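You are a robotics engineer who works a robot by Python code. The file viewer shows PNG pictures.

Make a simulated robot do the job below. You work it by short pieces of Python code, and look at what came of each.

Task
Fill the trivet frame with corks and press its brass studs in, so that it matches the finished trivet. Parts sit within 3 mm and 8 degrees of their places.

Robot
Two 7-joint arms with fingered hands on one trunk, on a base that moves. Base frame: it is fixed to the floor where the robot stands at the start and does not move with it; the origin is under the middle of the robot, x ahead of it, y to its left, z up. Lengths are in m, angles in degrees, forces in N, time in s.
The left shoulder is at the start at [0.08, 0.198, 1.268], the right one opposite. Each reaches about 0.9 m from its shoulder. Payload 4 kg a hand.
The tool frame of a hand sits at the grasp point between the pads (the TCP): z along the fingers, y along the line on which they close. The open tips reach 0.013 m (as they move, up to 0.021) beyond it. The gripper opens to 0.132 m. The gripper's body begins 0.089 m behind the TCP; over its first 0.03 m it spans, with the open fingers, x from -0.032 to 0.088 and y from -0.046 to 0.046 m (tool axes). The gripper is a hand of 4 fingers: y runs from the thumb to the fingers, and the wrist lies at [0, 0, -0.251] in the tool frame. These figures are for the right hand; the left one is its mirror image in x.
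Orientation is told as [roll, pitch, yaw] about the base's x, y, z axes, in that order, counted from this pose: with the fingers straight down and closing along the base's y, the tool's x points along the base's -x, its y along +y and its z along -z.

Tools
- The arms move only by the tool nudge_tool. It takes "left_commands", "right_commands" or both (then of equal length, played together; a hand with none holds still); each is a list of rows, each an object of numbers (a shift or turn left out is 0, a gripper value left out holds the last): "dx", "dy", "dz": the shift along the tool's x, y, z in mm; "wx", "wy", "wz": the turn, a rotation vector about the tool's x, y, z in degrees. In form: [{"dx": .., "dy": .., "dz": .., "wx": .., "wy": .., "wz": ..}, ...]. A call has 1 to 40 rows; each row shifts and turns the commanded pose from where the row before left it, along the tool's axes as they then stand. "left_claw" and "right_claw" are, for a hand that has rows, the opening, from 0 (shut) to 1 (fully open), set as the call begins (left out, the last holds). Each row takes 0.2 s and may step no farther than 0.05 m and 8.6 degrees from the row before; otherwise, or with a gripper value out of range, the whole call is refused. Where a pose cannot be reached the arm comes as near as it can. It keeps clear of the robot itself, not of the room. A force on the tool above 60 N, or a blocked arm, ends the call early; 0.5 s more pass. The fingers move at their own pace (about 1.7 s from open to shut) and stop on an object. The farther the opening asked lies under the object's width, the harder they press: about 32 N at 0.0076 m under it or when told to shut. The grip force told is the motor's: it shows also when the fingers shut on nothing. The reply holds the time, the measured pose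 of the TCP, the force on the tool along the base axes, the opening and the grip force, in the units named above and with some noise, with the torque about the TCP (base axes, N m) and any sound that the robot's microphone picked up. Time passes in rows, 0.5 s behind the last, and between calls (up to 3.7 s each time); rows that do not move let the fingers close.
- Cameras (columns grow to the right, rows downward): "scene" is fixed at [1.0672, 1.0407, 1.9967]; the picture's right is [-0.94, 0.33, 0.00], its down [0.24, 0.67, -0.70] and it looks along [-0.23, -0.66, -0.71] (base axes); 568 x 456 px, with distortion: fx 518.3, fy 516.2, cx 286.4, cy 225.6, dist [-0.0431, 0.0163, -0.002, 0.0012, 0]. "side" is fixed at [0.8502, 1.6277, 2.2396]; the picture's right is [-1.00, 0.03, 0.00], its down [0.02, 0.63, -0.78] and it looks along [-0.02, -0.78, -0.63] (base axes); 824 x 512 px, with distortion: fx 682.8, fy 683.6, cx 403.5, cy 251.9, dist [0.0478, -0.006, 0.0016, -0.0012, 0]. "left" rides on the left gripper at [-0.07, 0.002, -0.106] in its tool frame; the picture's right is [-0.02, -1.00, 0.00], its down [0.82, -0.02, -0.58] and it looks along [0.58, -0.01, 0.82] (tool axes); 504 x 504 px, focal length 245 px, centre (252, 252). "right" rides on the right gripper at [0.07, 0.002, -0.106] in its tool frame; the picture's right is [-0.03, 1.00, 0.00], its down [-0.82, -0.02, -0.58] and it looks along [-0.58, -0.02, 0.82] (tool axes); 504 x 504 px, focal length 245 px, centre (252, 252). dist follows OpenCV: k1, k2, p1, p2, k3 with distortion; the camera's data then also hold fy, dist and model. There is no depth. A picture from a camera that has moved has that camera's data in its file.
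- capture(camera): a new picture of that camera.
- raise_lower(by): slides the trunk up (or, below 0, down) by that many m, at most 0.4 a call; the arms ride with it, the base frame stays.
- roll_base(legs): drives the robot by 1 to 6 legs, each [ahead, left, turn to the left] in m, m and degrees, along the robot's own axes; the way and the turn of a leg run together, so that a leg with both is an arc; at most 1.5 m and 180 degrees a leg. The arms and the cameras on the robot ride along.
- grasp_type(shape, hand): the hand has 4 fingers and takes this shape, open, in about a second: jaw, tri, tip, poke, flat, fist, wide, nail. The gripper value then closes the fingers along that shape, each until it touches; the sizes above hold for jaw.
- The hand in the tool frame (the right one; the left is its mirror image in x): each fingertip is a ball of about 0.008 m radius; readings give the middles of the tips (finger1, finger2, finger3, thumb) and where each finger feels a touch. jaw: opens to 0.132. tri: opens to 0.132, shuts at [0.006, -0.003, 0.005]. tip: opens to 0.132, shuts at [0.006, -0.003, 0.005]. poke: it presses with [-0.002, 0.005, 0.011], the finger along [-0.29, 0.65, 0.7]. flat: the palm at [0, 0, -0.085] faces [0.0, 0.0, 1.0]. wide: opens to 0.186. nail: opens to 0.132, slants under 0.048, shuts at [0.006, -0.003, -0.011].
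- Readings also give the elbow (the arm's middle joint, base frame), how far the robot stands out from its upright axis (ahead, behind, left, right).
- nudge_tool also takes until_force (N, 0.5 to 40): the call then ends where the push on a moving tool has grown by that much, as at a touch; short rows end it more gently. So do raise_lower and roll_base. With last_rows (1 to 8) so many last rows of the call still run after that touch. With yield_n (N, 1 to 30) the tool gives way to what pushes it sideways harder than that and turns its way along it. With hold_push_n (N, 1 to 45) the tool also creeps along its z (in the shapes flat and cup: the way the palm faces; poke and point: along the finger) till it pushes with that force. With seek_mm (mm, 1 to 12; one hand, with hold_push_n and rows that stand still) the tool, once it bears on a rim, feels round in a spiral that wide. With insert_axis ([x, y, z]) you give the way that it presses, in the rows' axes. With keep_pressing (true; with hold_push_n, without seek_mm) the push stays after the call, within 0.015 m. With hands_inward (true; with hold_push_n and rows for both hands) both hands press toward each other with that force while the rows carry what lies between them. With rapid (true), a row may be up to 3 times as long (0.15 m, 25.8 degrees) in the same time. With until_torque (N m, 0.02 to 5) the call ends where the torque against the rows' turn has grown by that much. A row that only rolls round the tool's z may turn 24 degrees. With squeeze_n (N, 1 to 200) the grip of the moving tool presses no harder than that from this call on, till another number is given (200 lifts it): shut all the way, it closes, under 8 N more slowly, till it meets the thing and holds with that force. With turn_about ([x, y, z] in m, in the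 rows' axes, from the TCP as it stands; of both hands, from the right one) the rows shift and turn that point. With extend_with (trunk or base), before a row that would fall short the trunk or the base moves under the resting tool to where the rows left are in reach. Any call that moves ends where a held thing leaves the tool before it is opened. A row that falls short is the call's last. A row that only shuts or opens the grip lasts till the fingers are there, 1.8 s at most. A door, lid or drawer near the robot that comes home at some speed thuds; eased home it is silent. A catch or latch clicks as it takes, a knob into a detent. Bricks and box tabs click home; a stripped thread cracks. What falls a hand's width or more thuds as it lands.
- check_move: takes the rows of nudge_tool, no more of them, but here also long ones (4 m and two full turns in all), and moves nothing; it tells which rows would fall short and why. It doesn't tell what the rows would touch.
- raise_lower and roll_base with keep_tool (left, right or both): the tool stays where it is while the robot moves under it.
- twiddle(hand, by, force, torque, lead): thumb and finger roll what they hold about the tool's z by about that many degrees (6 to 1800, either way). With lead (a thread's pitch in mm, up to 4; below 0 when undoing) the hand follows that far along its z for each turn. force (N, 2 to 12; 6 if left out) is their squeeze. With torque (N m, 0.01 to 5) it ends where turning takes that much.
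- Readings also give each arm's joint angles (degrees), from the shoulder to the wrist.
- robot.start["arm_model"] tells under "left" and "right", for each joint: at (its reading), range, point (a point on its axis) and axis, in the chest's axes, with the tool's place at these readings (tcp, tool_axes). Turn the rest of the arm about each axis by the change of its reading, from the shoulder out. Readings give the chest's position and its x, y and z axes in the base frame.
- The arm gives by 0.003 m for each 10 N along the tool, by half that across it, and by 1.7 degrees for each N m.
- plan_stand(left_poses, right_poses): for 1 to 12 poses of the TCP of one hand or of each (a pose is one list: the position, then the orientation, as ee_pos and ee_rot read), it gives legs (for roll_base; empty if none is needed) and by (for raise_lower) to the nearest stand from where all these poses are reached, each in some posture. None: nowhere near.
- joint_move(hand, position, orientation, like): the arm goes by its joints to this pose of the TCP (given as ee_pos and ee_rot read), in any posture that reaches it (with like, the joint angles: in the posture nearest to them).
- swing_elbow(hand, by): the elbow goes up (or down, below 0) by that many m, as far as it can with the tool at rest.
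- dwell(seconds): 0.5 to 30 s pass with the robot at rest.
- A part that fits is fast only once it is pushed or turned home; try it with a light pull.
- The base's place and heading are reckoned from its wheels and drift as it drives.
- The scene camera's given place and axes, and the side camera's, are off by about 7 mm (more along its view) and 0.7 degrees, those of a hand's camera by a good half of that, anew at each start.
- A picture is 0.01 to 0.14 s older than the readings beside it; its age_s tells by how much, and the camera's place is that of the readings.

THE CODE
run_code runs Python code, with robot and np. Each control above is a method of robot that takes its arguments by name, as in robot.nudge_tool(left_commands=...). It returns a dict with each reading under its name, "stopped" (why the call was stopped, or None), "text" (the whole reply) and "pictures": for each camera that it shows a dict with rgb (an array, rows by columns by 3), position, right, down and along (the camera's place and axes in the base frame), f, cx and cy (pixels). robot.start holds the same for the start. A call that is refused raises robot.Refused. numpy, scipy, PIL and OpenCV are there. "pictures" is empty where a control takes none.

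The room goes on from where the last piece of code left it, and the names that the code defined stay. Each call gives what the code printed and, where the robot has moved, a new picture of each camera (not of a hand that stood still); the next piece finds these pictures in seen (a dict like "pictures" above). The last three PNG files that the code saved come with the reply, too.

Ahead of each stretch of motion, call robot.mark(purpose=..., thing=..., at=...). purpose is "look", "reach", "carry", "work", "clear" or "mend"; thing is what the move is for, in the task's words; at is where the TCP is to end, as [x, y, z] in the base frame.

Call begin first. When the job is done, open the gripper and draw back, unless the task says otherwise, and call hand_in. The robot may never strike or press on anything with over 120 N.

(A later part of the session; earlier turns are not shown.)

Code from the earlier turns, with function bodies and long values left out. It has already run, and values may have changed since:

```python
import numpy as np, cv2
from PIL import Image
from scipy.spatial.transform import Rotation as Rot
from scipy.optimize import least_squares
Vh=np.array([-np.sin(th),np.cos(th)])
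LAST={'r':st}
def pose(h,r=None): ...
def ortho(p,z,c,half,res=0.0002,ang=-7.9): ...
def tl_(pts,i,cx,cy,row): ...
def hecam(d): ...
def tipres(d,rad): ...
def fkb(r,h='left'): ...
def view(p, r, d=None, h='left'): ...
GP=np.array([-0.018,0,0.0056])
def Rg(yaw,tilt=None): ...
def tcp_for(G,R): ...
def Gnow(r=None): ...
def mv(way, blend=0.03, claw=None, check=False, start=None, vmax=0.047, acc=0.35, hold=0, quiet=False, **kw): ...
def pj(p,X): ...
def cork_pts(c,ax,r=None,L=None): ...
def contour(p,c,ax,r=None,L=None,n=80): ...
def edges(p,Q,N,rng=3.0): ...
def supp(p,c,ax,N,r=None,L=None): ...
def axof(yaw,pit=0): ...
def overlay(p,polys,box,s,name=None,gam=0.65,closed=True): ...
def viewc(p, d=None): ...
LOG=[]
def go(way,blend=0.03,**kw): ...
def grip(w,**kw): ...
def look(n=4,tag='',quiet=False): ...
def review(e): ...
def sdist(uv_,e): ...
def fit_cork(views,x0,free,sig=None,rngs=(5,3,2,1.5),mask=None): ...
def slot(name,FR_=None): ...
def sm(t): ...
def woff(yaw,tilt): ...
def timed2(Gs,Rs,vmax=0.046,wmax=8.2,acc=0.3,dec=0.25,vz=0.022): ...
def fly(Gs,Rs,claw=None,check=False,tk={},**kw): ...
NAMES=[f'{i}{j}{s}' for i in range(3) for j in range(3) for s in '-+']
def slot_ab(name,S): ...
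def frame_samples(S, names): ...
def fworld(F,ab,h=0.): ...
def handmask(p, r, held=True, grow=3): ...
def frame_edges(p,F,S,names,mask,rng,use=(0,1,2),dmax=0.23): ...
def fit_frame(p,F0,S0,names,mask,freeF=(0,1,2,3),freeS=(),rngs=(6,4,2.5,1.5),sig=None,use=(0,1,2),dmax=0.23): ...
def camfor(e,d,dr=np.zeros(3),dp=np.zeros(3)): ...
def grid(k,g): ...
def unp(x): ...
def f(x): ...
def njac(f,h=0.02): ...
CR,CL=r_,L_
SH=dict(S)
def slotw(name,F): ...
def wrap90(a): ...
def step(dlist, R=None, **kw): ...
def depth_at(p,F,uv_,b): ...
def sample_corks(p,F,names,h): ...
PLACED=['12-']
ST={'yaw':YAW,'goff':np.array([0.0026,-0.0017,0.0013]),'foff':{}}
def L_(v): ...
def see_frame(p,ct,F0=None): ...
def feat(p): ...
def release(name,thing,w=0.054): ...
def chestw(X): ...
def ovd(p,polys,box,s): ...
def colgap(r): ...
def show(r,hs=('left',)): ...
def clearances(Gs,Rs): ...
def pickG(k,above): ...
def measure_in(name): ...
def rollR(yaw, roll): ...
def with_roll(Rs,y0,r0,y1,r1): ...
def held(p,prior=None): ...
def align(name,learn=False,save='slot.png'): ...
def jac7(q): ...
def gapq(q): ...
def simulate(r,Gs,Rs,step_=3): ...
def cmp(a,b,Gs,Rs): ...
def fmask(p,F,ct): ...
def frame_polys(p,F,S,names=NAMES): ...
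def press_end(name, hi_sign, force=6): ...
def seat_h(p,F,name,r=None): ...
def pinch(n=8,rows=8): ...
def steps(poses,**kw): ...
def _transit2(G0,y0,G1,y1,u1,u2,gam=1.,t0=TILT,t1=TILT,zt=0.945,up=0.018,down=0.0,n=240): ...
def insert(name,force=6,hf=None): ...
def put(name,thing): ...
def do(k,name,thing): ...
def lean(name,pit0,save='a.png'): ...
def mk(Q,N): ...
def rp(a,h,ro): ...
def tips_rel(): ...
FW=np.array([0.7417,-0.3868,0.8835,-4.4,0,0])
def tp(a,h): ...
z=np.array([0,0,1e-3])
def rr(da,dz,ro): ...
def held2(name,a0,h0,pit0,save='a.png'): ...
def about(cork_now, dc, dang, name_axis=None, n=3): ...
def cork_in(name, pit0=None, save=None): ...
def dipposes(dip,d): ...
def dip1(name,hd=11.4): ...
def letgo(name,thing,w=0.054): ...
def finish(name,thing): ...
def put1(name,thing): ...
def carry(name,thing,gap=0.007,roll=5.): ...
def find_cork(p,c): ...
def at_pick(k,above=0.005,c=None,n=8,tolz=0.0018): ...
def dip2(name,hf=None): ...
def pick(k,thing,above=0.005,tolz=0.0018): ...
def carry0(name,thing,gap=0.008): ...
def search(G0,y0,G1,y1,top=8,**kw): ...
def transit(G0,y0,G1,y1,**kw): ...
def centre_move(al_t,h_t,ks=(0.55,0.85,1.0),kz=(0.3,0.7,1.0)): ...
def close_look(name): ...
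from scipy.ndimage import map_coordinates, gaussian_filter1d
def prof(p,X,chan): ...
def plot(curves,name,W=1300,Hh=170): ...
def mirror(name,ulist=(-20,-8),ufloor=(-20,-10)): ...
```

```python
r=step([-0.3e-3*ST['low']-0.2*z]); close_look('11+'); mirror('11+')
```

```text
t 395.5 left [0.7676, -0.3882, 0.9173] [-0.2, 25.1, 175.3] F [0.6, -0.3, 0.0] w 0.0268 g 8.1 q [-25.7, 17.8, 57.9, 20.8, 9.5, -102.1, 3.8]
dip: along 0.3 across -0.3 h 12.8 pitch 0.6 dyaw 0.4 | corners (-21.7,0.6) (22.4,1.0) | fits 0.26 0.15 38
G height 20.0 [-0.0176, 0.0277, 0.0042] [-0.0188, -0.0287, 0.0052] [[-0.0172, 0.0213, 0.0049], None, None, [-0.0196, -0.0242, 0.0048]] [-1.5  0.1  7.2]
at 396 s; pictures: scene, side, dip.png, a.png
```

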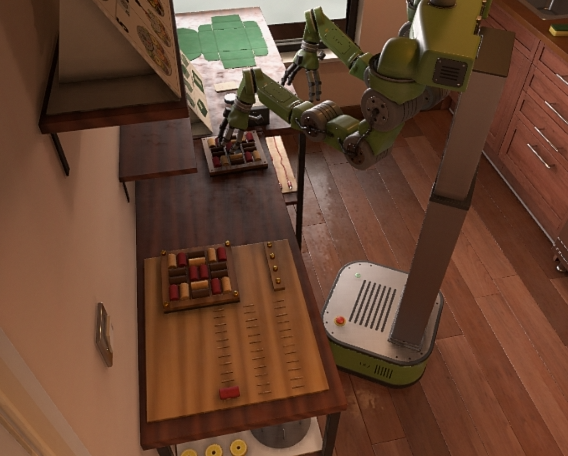

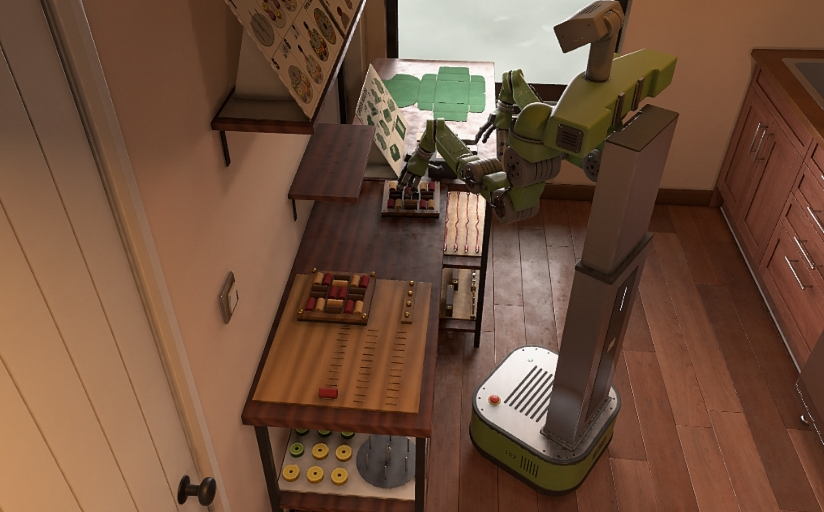

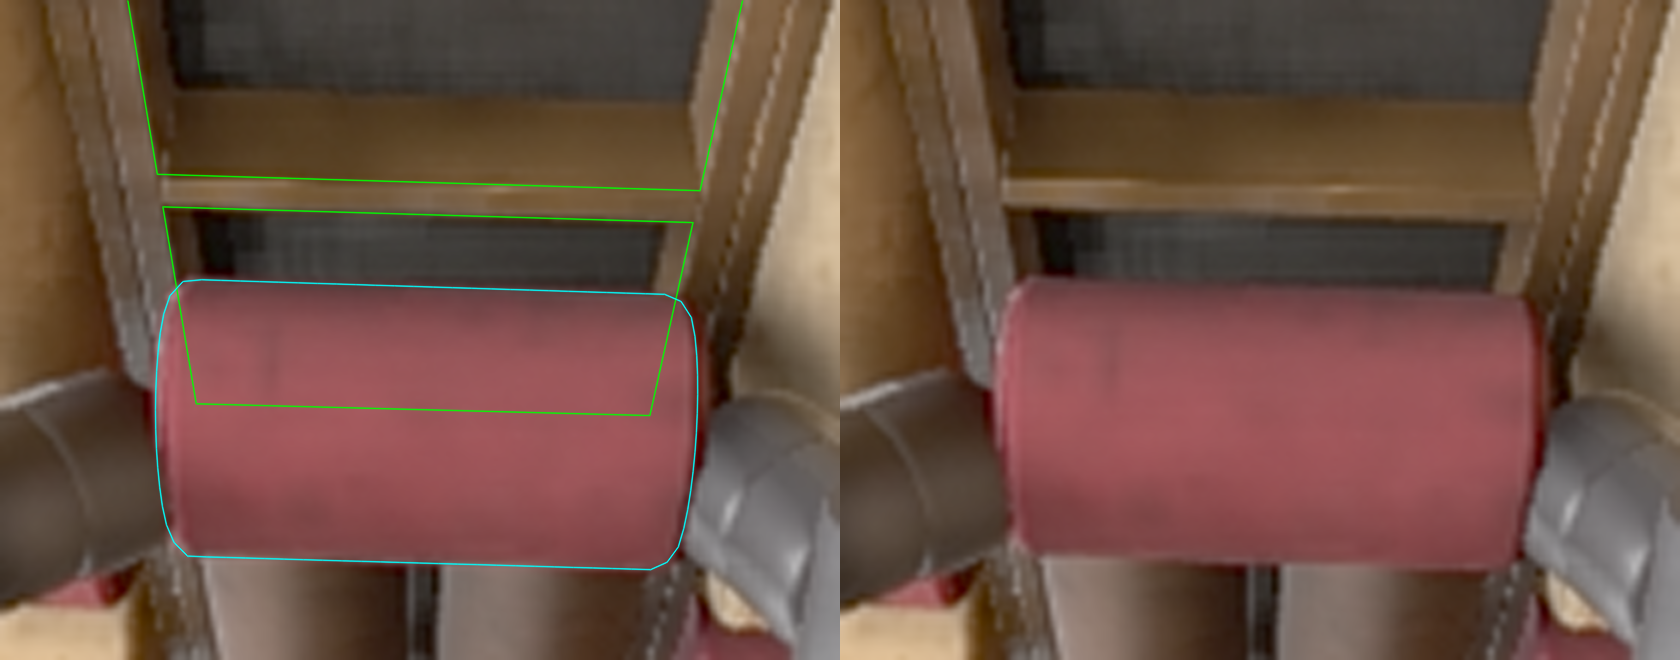

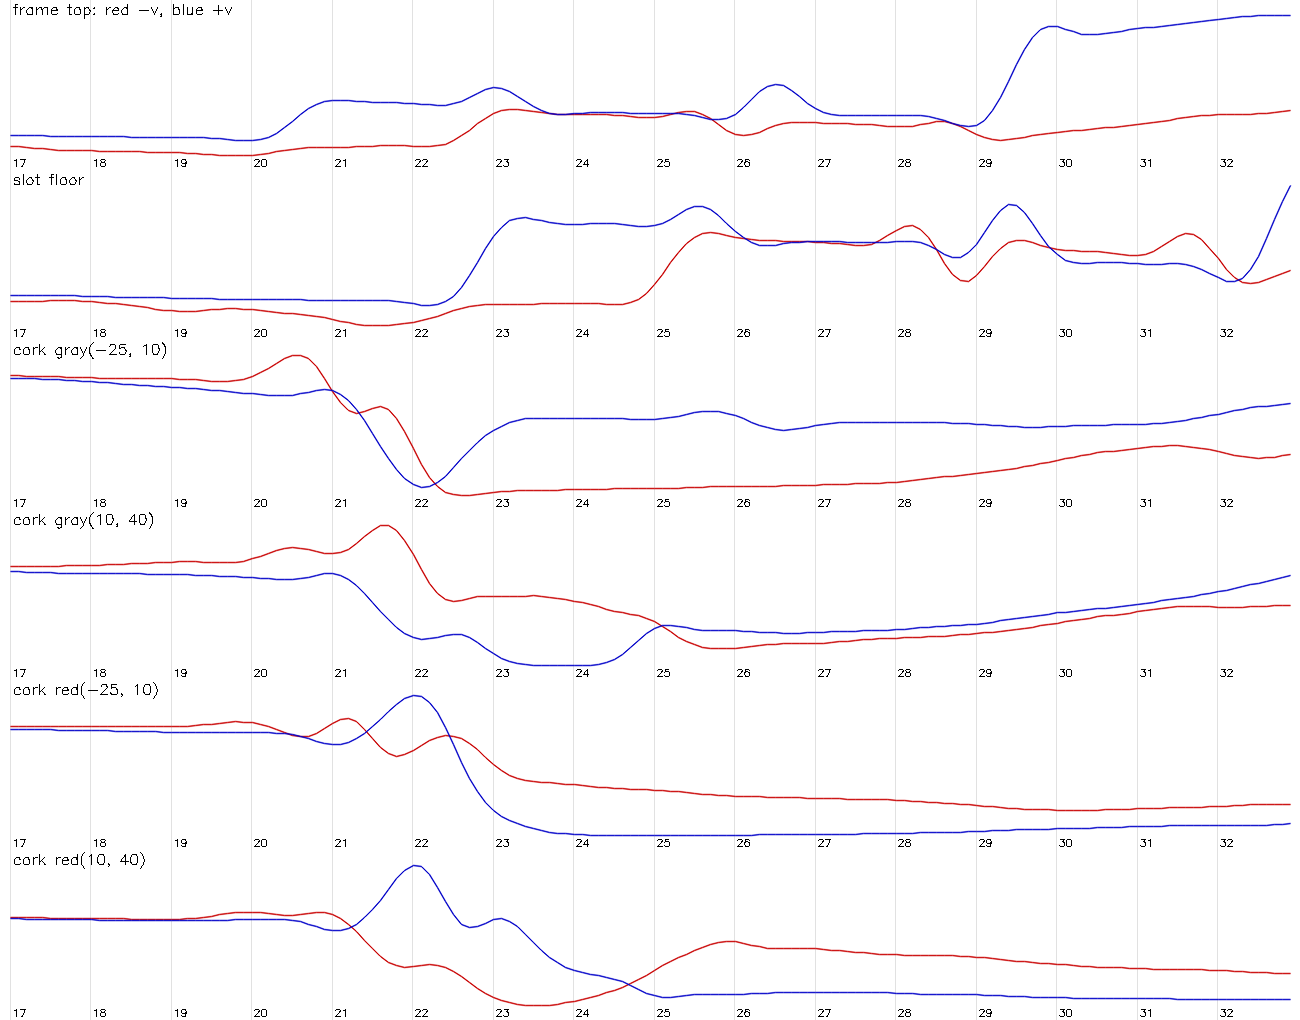

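```python
def fine(name):
    # lengthwise offset of the held cork from mirror profiles; + is toward +v
    p=look(16,'fine',quiet=True); F=ST['F']; x=ST['xc']; f=p['f32']; gray=f.mean(2); t=np.arange(17,33,0.05)
    def edge(y,lo,hi,sg_):
        g=sg_*np.gradient(gaussian_filter1d(y,2)); m=(t>=lo)&(t<=hi); i=np.where(m)[0][g[m].argmax()]; j=slice(i-6,i+7); w=np.maximum(g[j]-0.4*g[i],0); return (w*t[j]).sum()/w.sum()
    fl=[prof(p,np.array([fworld(F,np.c_[np.full(len(t),u*1e-3),s*t*1e-3],-0.011) for u in np.linspace(-20,-10,9)]),gray).mean(0) for s in(-1,1)]
    ax=axof(x[3],x[6]); c=x[:3]; w=p['position']-c; w-=ax*(w@ax); w/=np.linalg.norm(w); n=np.cross(ax,w); q=pj(p,np.array([c,c+0.01*n])); sgn=-np.sign(q[1,1]-q[0,1])
    ck_=[prof(p,np.array([c+s*t[:,None]*1e-3*ax+0.0115*(np.cos(a)*w+sgn*np.sin(a)*n) for a in np.radians(np.linspace(-25,10,7))]),gray).mean(0) for s in(-1,1)]
    s0,s1=edge(fl[0],21.7,23.6,1),edge(fl[1],21.7,23.6,1); c0,c1=edge(ck_[0],21.6,23,-1),edge(ck_[1],21.9,23.3,1)
    al=ST['e1']@(c-slotw(name,F))*1e3+(c1-c0)/2-(s1-s0)/2
    print('slot ends %.2f %.2f cork ends %.2f %.2f -> along %.2f'%(s0,s1,c0,c1,al)); return al
fine('11+')
r=step([-0.2e-3*ST['low']-0.3*z,-0.1e-3*ST['low']-0.2*z]); close_look('11+'); fine('11+')
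```

```text
slot ends 22.39 22.81 cork ends 22.01 22.59 -> along 0.34
t 396.1 left [0.7674, -0.3885, 0.916] [-0.2, 25.1, 175.3] F [0.5, 0.5, 0.2] w 0.0268 g 8.0 q [-25.8, 17.8, 57.8, 20.8, 9.4, -102.0, 3.9]
dip: along -0.3 across 0.2 h 11.9 pitch 0.5 dyaw 0.3 | corners (-22.3,-0.3) (21.8,0.1) | fits 0.19 0.12 35
G height 19.2 [-0.0176, 0.0277, 0.0042] [-0.0188, -0.0287, 0.0052] [[-0.0177, 0.0224, 0.0051], None, None, [-0.0182, -0.0228, 0.0055]] [-1.5  0.2  7.3]
slot ends 22.45 22.80 cork ends 21.97 22.68 -> along -0.17
at 396 s; pictures: scene, side, dip.png
```

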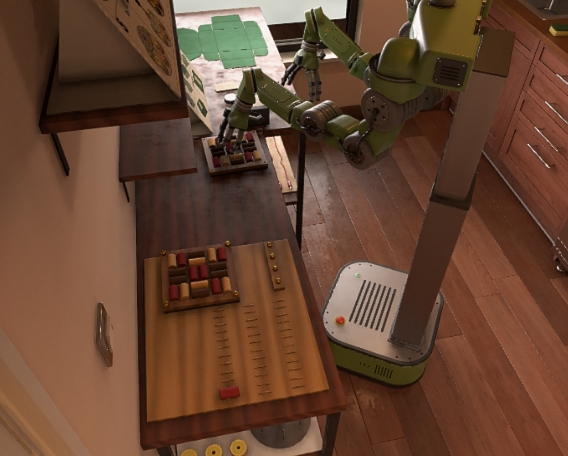

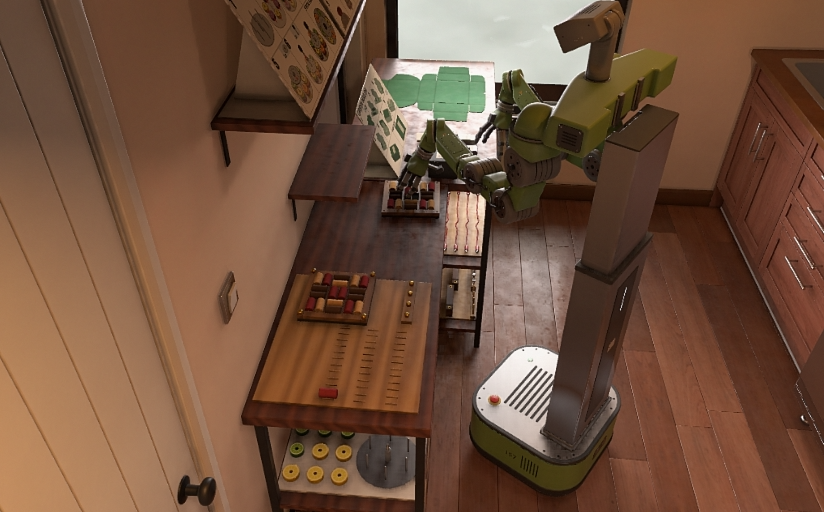

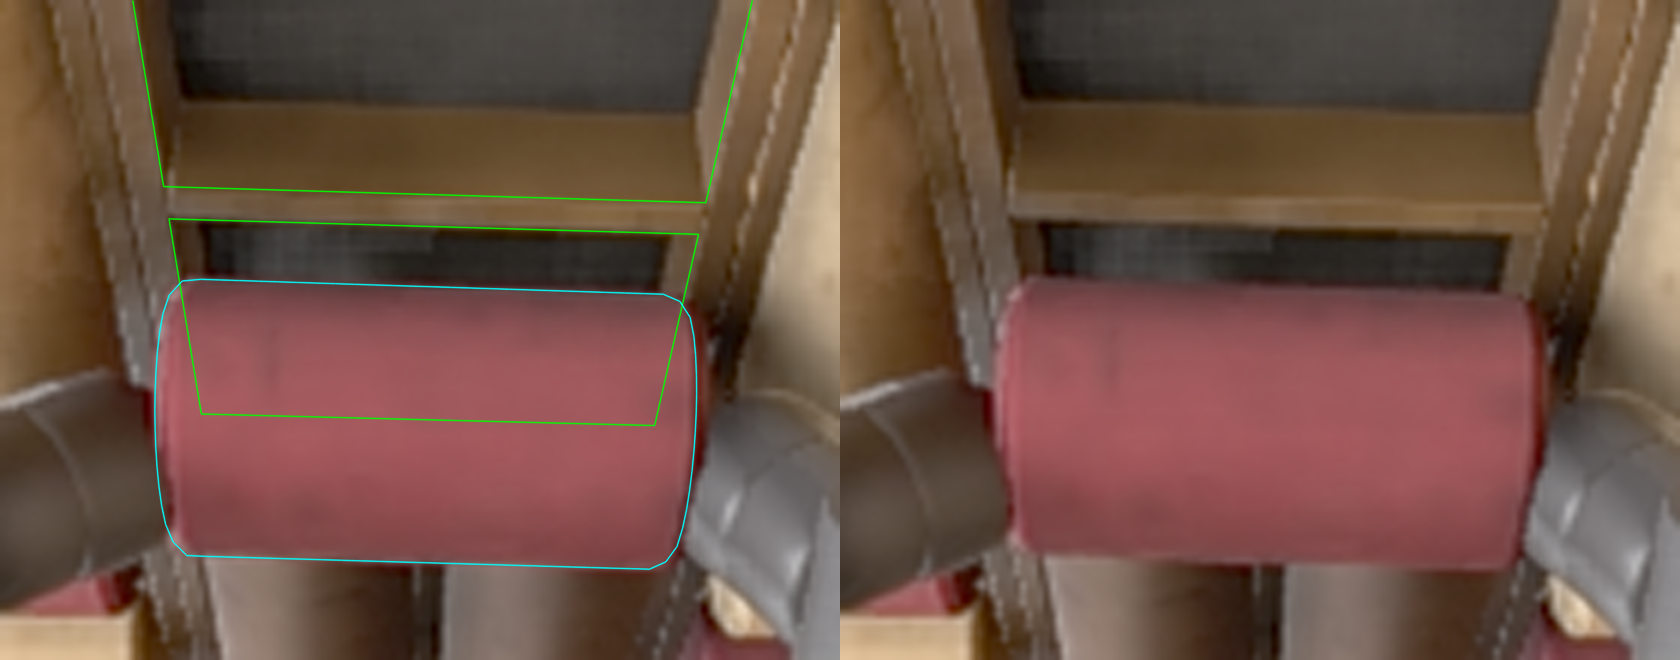

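```python
r=step([-0.6*z+0.1e-3*ST['low'],-0.6*z,-0.5*z,-0.4*z],until_force=2.5); close_look('11+'); fine('11+'); print(r['left_ft_force'])
```

```text
t 397.2 left [0.7684, -0.3881, 0.9137] [-0.2, 25.1, 175.3] F [0.3, 0.0, 0.0] w 0.0268 g 8.3 q [-25.8, 18.1, 57.2, 20.7, 9.2, -101.5, 3.8]
dip: along -0.7 across -0.1 h 9.3 pitch 0.2 dyaw 0.2 | corners (-22.7,-2.8) (21.4,-2.7) | fits 0.29 0.14 34
G height 16.4 [-0.0176, 0.0277, 0.0042] [-0.0188, -0.0287, 0.0052] [[-0.0173, 0.0221, 0.0045], None, None, [-0.0193, -0.0231, 0.0049]] [-1.5  0.1  7.2]
slot ends 22.41 22.83 cork ends 22.07 22.62 -> along -0.67
[0.3, 0.0, 0.0]
at 397 s; pictures: scene, side, dip.png
```

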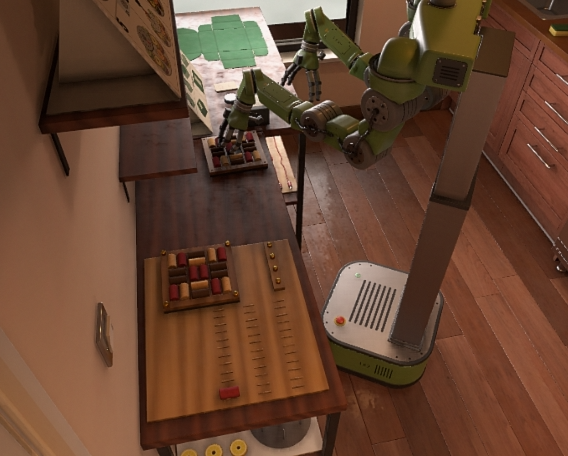

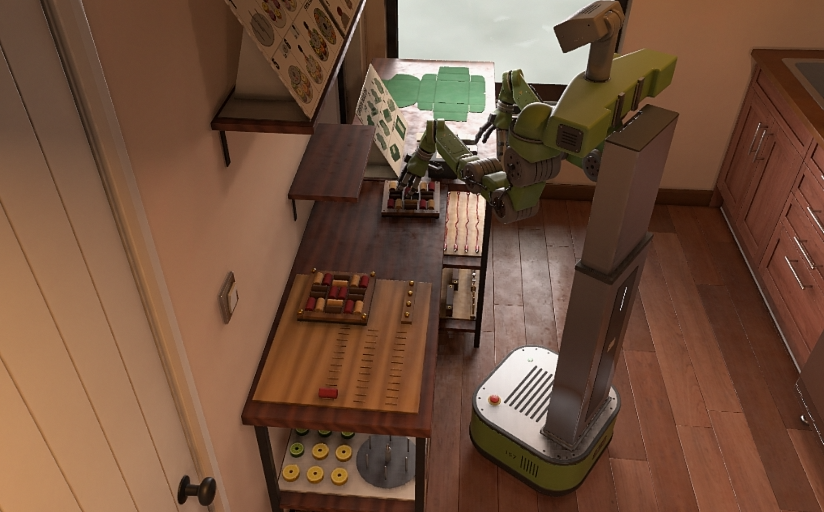

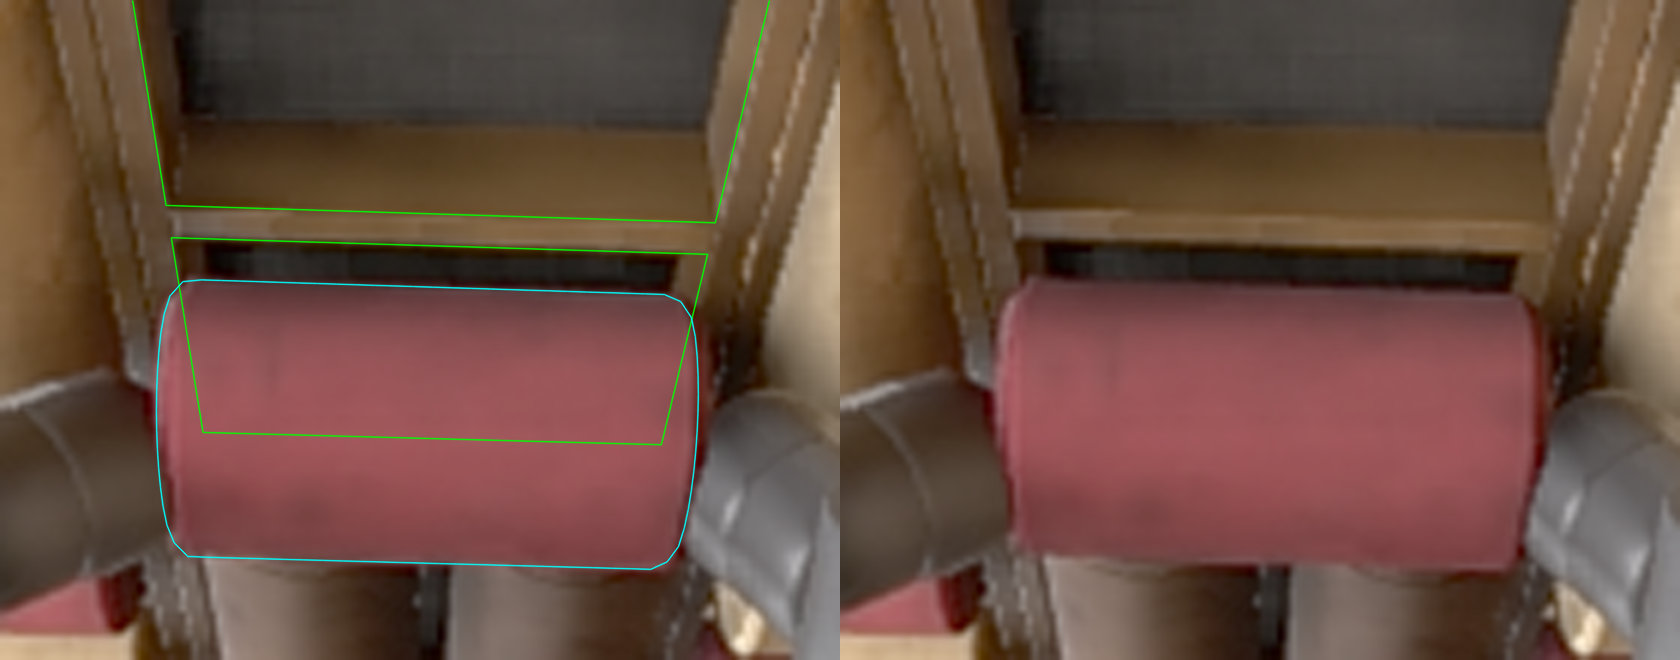

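```python
def release0(name,thing,w=0.0475,up=1.0):
    robot.mark(purpose='clear',thing=thing,at=L_(pose('left')[0]+up*z))
    r=step([0*z,0.5*up*z,0.5*up*z,0*z,0*z,0*z,0*z],left_claw=w/0.132); print(r['left_fingertips'],r.get('left_touch'))
    p=look(6,'rel '+name,quiet=True); PLACED.append(name); F,er,n=see_frame(p,None,ST['F'])
    xc,h,ec=seat_h(p,F,name); print(name,'seat height mm',round(h,1),'pitch',round(xc[6],1),'fits',round(er,2),round(ec,2),n)
    overlay(p,[(contour(p,xc[:3],axof(xc[3],xc[6]))[0],(0,255,255))],(160,125,340,255),5,'seat.png',gam=0.5)
release0('11+','red cork')
```

```text
t 403.9 left [0.7663, -0.3868, 0.9169] [-0.7, 25.0, 175.1] F [1.0, 2.6, 5.0] w 0.0532 g 0.0 q [-25.8, 18.3, 57.6, 20.5, 9.4, -102.4, 3.9]
[[-0.0178, 0.0313, 0.0049], [0.0183, 0.0323, 0.005], [0.0186, -0.0318, 0.0053], [-0.0177, -0.0371, 0.0056]] [None, None, None, [-0.0235, -0.0412, 0.0136]]
11+ seat height mm -1.0 pitch 0.0 fits 0.22 0.32 20
at 404 s; pictures: scene, left, side, seat.png
```

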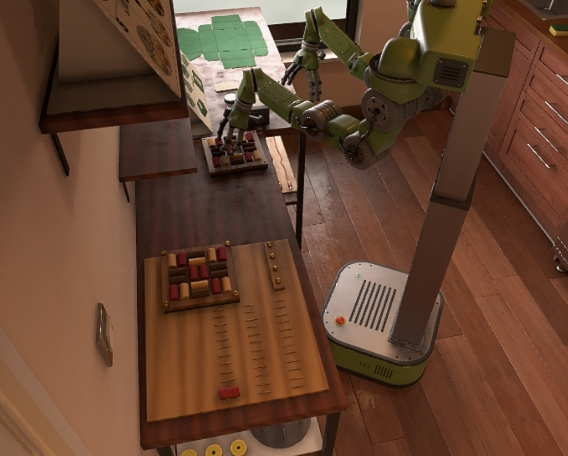

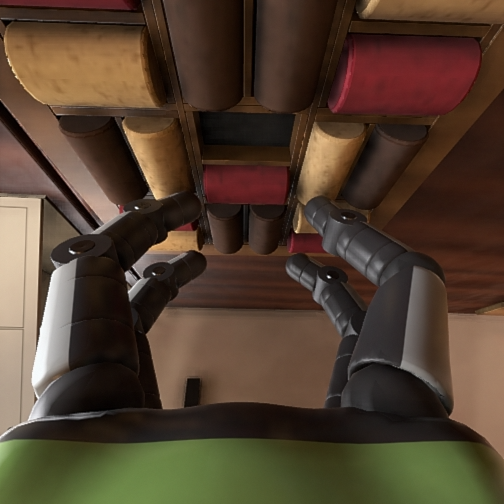

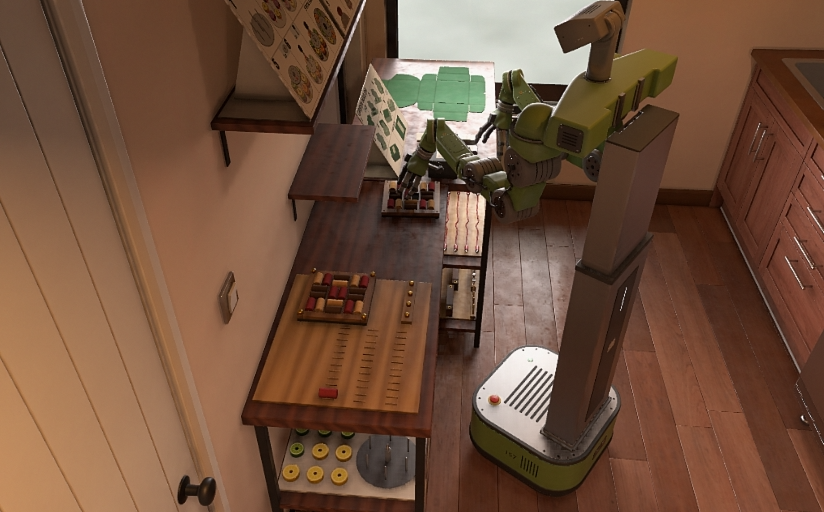

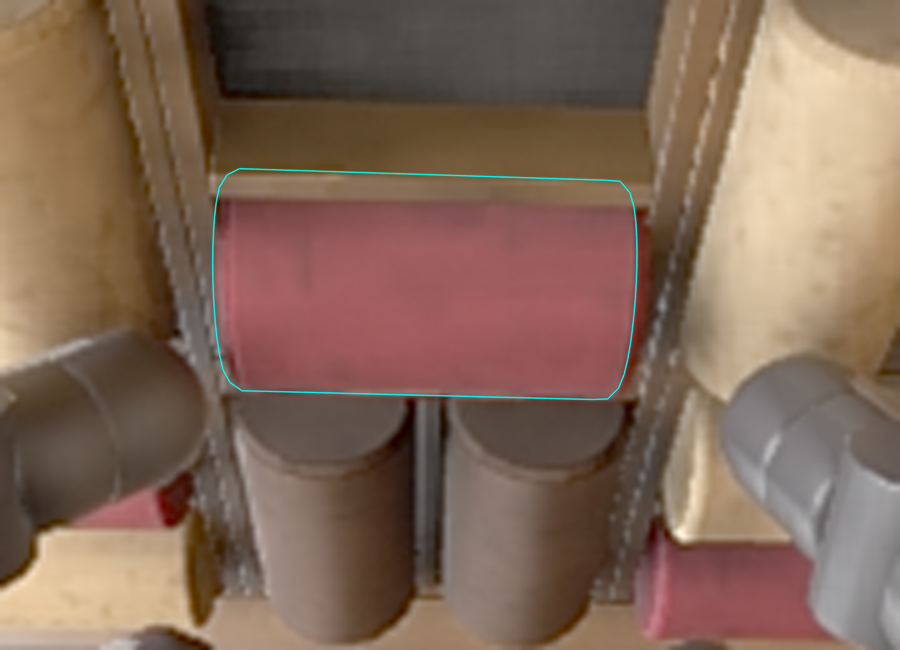

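```python
F_,er,n=see_frame(LOG[-1]['p'],None,ST['F']); print(F_.round(4),ST['F'].round(4))
ST['foff'][-185]=ST['foff'][-185]-0.6*np.array([0.0004,0.0023,-0.0019])
pick('A6','red cork',0.0064,tolz=0.0014)
```

```text
[ 0.7405 -0.3861  0.8841 -5.0999 -0.2018 -0.0341] [ 0.7423 -0.3852  0.8846 -4.8989 -0.126   0.0698]
path: via 0.840 0.800 turn 2.4 shelf gap 0.029 column gap 0.033 rows 27
t 410.4 left [0.9924, 0.4966, 0.9005] [0.2, 25.2, -98.4] F [-0.1, 0.0, -0.9] w 0.0573 g 0.1 q [69.5, 44.9, 29.3, 12.5, 3.8, -85.3, -8.0]
at A6 G [0.9904 0.4828 0.8878] read-cmd [-1.  -0.2 -0.1] [ 0.17 -0.21 -0.33]
pick error mm [ 0.5  2.4 -1.7] yaw -8.2 fit 0.19
t 411.2 left [0.9927, 0.499, 0.8989] [0.2, 25.4, -98.3] F [-0.5, -0.2, 0.1] w 0.0573 g 0.0 q [69.7, 45.6, 25.4, 17.4, 4.8, -87.2, -8.1]
at A6 G [0.9907 0.4853 0.8861] read-cmd [-1.2 -0.2 -0. ] [ 0.37 -0.24 -0.24]
pick error mm [-0.4 -0.6  0.7] yaw -8.0 fit 0.22
t 413.9 left [0.9926, 0.499, 0.8987] [0.2, 25.3, -98.5] F [-0.6, -0.2, -0.2] w 0.0294 g 0.1 q [69.7, 45.6, 25.3, 17.3, 4.8, -87.2, -8.1]
t 414.4 left [0.9926, 0.4989, 0.8989] [0.2, 25.3, -98.5] F [-0.1, -0.1, 0.0] w 0.0263 g 8.2 q [69.7, 45.6, 25.4, 17.3, 4.8, -87.2, -8.1]
in hand [-2.2 -0.7  5.3] world [-0.7  0.4 -5.7] 0.18
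at 414 s; pictures: scene, left, side
```

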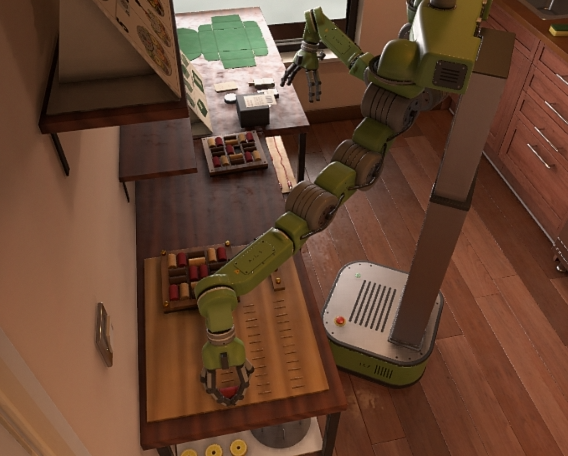

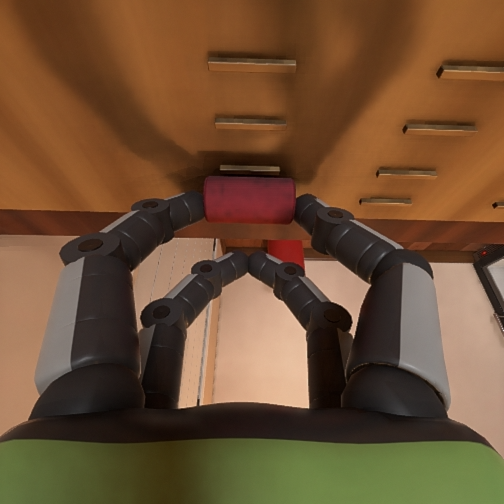

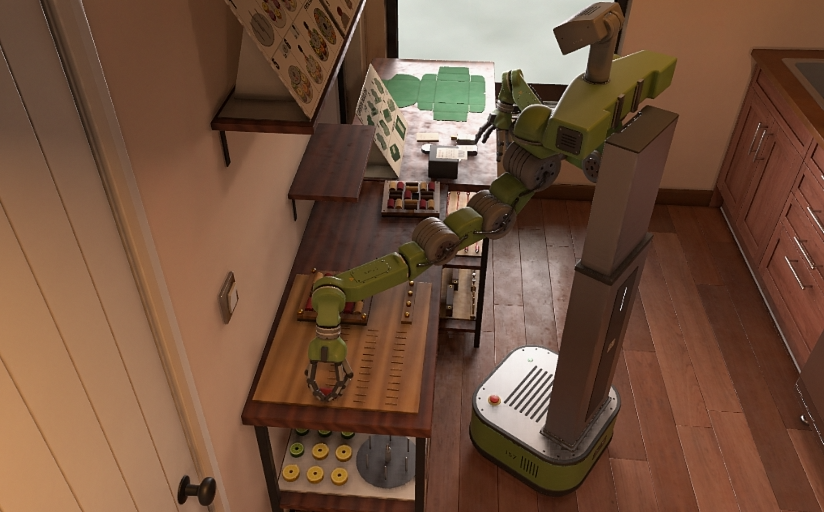

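```python
FW[3]=-4.6
p=carry0('11-','red cork')
print(LAST['r']['left_fingertips'],LAST['r'].get('left_touch'))
```

```text
path: via 0.840 0.790 turn 1.6 shelf gap 0.029 column gap 0.031 rows 27
t 421.3 left [0.739, -0.3884, 0.9233] [-0.2, 25.3, 175.2] F [0.9, 1.0, 0.8] w 0.0249 g 8.2 q [-28.7, 13.8, 59.5, 26.8, 11.6, -108.1, 7.8]
frame [ 0.7406 -0.3883  0.8848 -5.5738 -0.059  -0.9882] 0.15 15 | in hand [-1.8  0.3  5.4] 0.21 | cork-slot [-0.9 -0.6 20.4] toward low end -0.6 dyaw -1.83
[[-0.0179, 0.0261, 0.0053], [0.0177, 0.0044, 0.0053], [0.0183, -0.0062, 0.0049], [-0.019, -0.0282, 0.0048]] [[-0.0186, 0.022, 0.0055], None, None, [-0.0192, -0.0234, 0.0047]]
at 421 s; pictures: scene, left, side, slot.png
```

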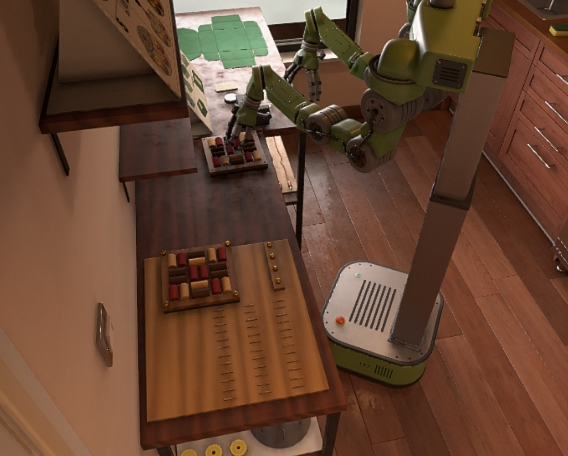

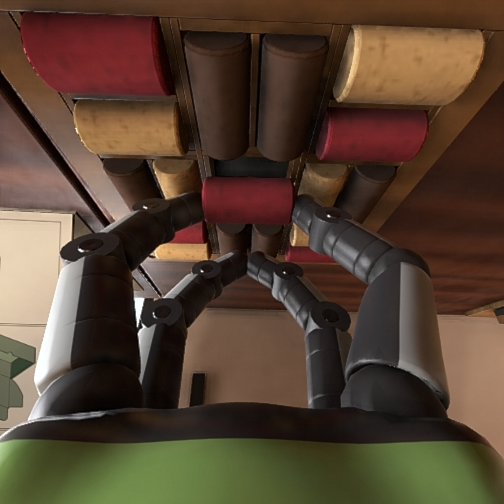

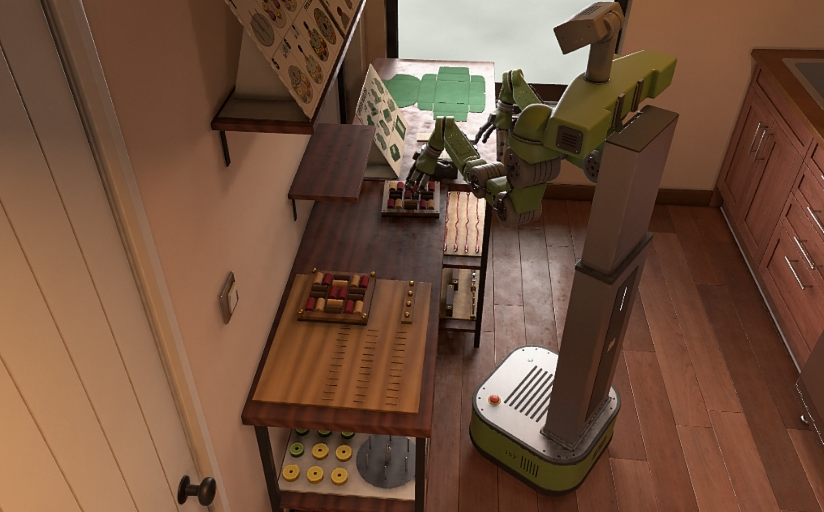

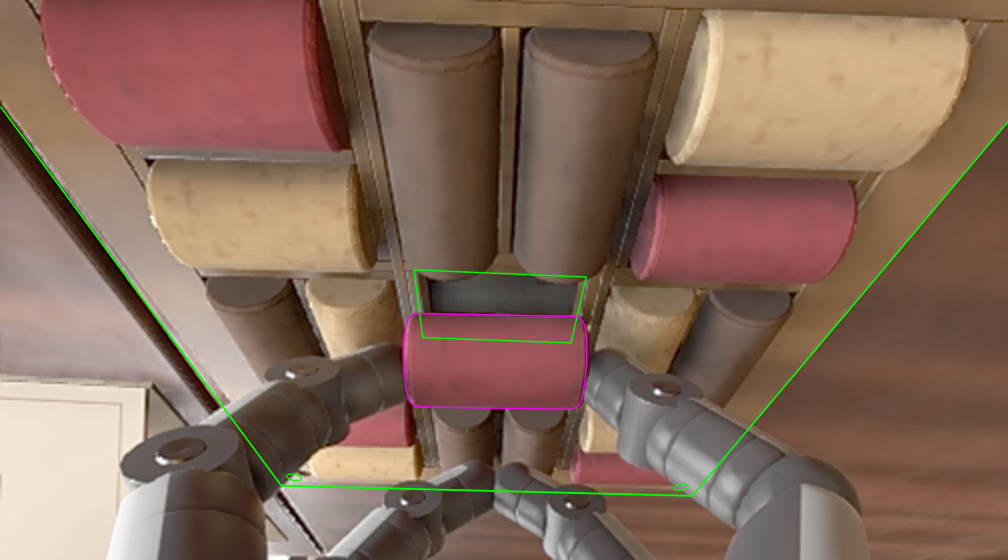

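```python
def seated_pts(p,F,ct,h0=0.0004,hmin=0.003):
    m=handmask(p,LAST['r'],held=None if ct is None else GP+ct,grow=2); C_=p['position']; items=[]
    for nm in PLACED:
        a,b,ha,hb=slot_ab(nm,SH); c=fworld(F,[(a,b)],h0)[0]; ax=axof(F[3]+(90 if hb>ha else 0)); items.append((np.linalg.norm(c-C_),nm,c,ax,(a,b,hb>ha)))
    out=[]
    def hidden(X,me):
        # does the sight line to X pass through another seated cork?
        s=np.linspace(0.002,0.05,25); Dn=C_-X; Dn/=np.linalg.norm(Dn); Y=X+s[:,None]*Dn
        for _,nm,c,ax,_ in items:
            if nm==me: continue
            w=Y-c; l=w@ax
            if np.any((np.abs(l)<0.0245)&(np.linalg.norm(w-l[:,None]*ax,axis=1)<0.0135)): return True
        return False
    Rf=Rot.from_euler('xyz',[F[4],F[5],F[3]],degrees=True).as_matrix()
    for dist,nm,c,ax,(a,b,isv) in items:
        if dist>0.19: continue
        w=C_-c; w-=ax*(w@ax); D=np.linalg.norm(w); w/=D; n=np.cross(ax,w); ca=CR/D; sa=np.sqrt(1-ca*ca)
        for s in(-1,1):
            rad=ca*w+s*sa*n
            for l in np.linspace(-0.017,0.017,8):
                X=c+CR*rad+l*ax
                if (Rf.T@(X-F[:3]))[2]<hmin or (X-C_)@p['along']<0.02 or hidden(X,nm): continue
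                q=pj(p,np.array([X,X+0.001*ax,X+0.001*rad])); qi=q[0].round().astype(int)
                if qi.min()<6 or qi.max()>497 or m[qi[1],qi[0]]: continue
                t=q[1]-q[0]; N=np.array([t[1],-t[0]]); N/=np.linalg.norm(N); N*=np.sign(N@(q[2]-q[0]))
                out.append((Rf.T@(X-F[:3]),q[0],N,nm))
    return out
def see_frame2(p,ct,F0=None,dbg=None,sig=(3,3,1.5,0.5,0.3,0.3)):
    F=(FW if F0 is None else F0).copy(); Fi=F.copy(); names=[n for n in NAMES if n not in PLACED]; sc=np.array([1e-3]*3+[1]*3)
    for rng in(5,3,2,1.5):
        sp=seated_pts(p,F,ct); Xl=np.array([s[0] for s in sp]); Q=np.array([s[1] for s in sp]); N=np.array([s[2] for s in sp]); e,g=edges(p,Q,N,rng); w=np.minimum(g/0.06,1)*0.7
        ok,e2,N2,w2=frame_edges(p,F,SH,names,fmask(p,F,ct),rng); ab=frame_samples(SH,names)[0]
        def f(d):
            F2=F+d*sc; Rf=Rot.from_euler('xyz',[F2[4],F2[5],F2[3]],degrees=True).as_matrix()
            return np.r_[w*((pj(p,Xl@Rf.T+F2[:3])-e)*N).sum(1),(w2*((pj(p,fworld(F2,ab))-e2)*N2).sum(1))[ok],(F2-Fi)/sc/np.array(sig)]
        s=least_squares(f,np.zeros(6),loss='soft_l1',f_scale=0.3,max_nfev=20); F=F+s.x*sc
    if dbg:
        polys=frame_polys(p,F,SH,names)+[(np.array([q-0.6*n,q+0.6*n]),(255,255,0)) for q,n in zip(e,N)]
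        for nm in PLACED:
            a,b,ha,hb=slot_ab(nm,SH); c=fworld(F,[(a,b)],0.0004)[0]
            if (c-p['position'])@p['along']>0.04: polys.append((contour(p,c,axof(F[3]+(90 if hb>ha else 0)))[0],(0,200,255)))
        overlay(p,polys,(0,0,504,290),3,dbg,gam=0.55)
    return F,np.median(np.abs(s.fun)),len(sp)+ok.sum()
p=look(12,'over 11-',quiet=True); F,er,n=see_frame2(p,ST['ct'],dbg='a.png'); print(F.round(4),er,n)
# test on the picture from the previous slot, where the open slots gave a good fit
e=[e for e in LOG if e['tag']=='fine'][0]; keep=LAST['r']; LAST['r']=e['r']; PLACED.remove('11+')
print(see_frame2(e['p'],np.array([-1.5,0.2,7.2])*1e-3)[0].round(4),see_frame(e['p'],np.array([-1.5,0.2,7.2])*1e-3)[0].round(4)); PLACED.append('11+'); LAST['r']=keep
```

```text
[ 0.741  -0.3859  0.8846 -5.6201 -1.7014 -0.2041] 0.2917865114454404 73
[ 0.7418 -0.3858  0.8838 -4.3984 -0.2641 -0.0691] [ 0.7413 -0.3864  0.8845 -4.5187  0.0225  0.0663]
at 421 s; pictures: a.png
```

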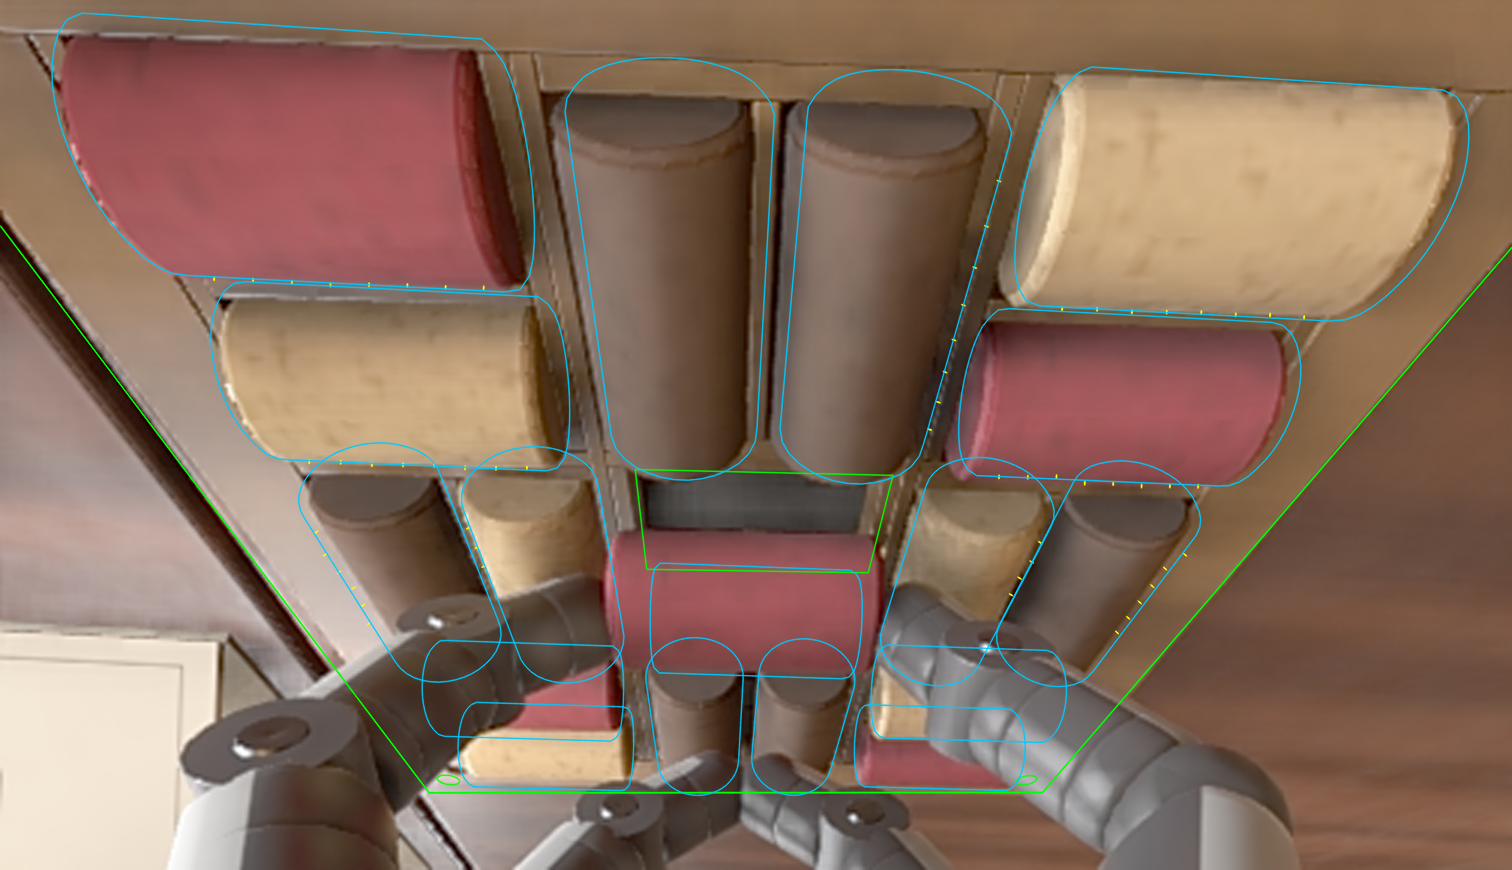

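```python
def score2(p,F,ct):
    sp=seated_pts(p,F,ct,hmin=0.0012); Q=np.array([s[1] for s in sp]); N=np.array([s[2] for s in sp]); e,g=edges(p,Q,N,1.0)
    ok,e2,N2,w2=frame_edges(p,F,SH,[n for n in NAMES if n not in PLACED],fmask(p,F,ct),1.0)
    return np.minimum(g/0.1,1).mean(),len(sp),w2[ok].sum()
seated_pts.__defaults__=(0.0004,0.0012)
res_=[]
for dv in(-3.5,-2,-0.5):
    for dyaw in(-0.6,0.3):
        F0=FW.copy(); F0[:2]+=dv*1e-3*Vh; F0[3]+=dyaw; F,er,n=see_frame2(p,ST['ct'],F0,sig=(3,3,1.5,0.7,0.05,0.05)); s=score2(p,F,ST['ct']); print(dv,dyaw,F.round(4),round(er,2),n,np.round(s,2)); res_.append((s[0],F))
F=max(res_,key=lambda a:a[0])[1]; F,er,n=see_frame2(p,ST['ct'],F,dbg='a.png',sig=(3,3,1.5,0.7,0.1,0.1)); print(F.round(4))
```

```text
-3.5 -0.6 [ 7.4180e-01 -3.8690e-01  8.8310e-01 -4.6025e+00 -1.2900e-02  6.0000e-04] 0.32 84 [ 0.73 68.   13.17]
-3.5 0.3 [ 7.427e-01 -3.868e-01  8.832e-01 -3.693e+00 -1.440e-02  1.700e-03] 0.43 80 [ 0.7 66.  11. ]
-2 -0.6 [ 7.4180e-01 -3.8690e-01  8.8310e-01 -4.6029e+00 -1.3200e-02  6.0000e-04] 0.32 84 [ 0.73 68.   13.17]
-2 0.3 [ 7.4270e-01 -3.8660e-01  8.8290e-01 -3.7942e+00 -1.4300e-02  3.0000e-03] 0.52 80 [ 0.71 66.   12.24]
-0.5 -0.6 [ 7.4180e-01 -3.8690e-01  8.8310e-01 -4.5962e+00 -1.4200e-02  6.0000e-04] 0.31 84 [ 0.73 68.   13.23]
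-0.5 0.3 [ 7.4280e-01 -3.8640e-01  8.8290e-01 -3.8005e+00 -5.6900e-02  2.4000e-03] 0.5 80 [ 0.72 66.   11.49]
[ 0.7427 -0.3864  0.8831 -3.9336 -0.3692  0.0121]
at 421 s; pictures: a.png
```

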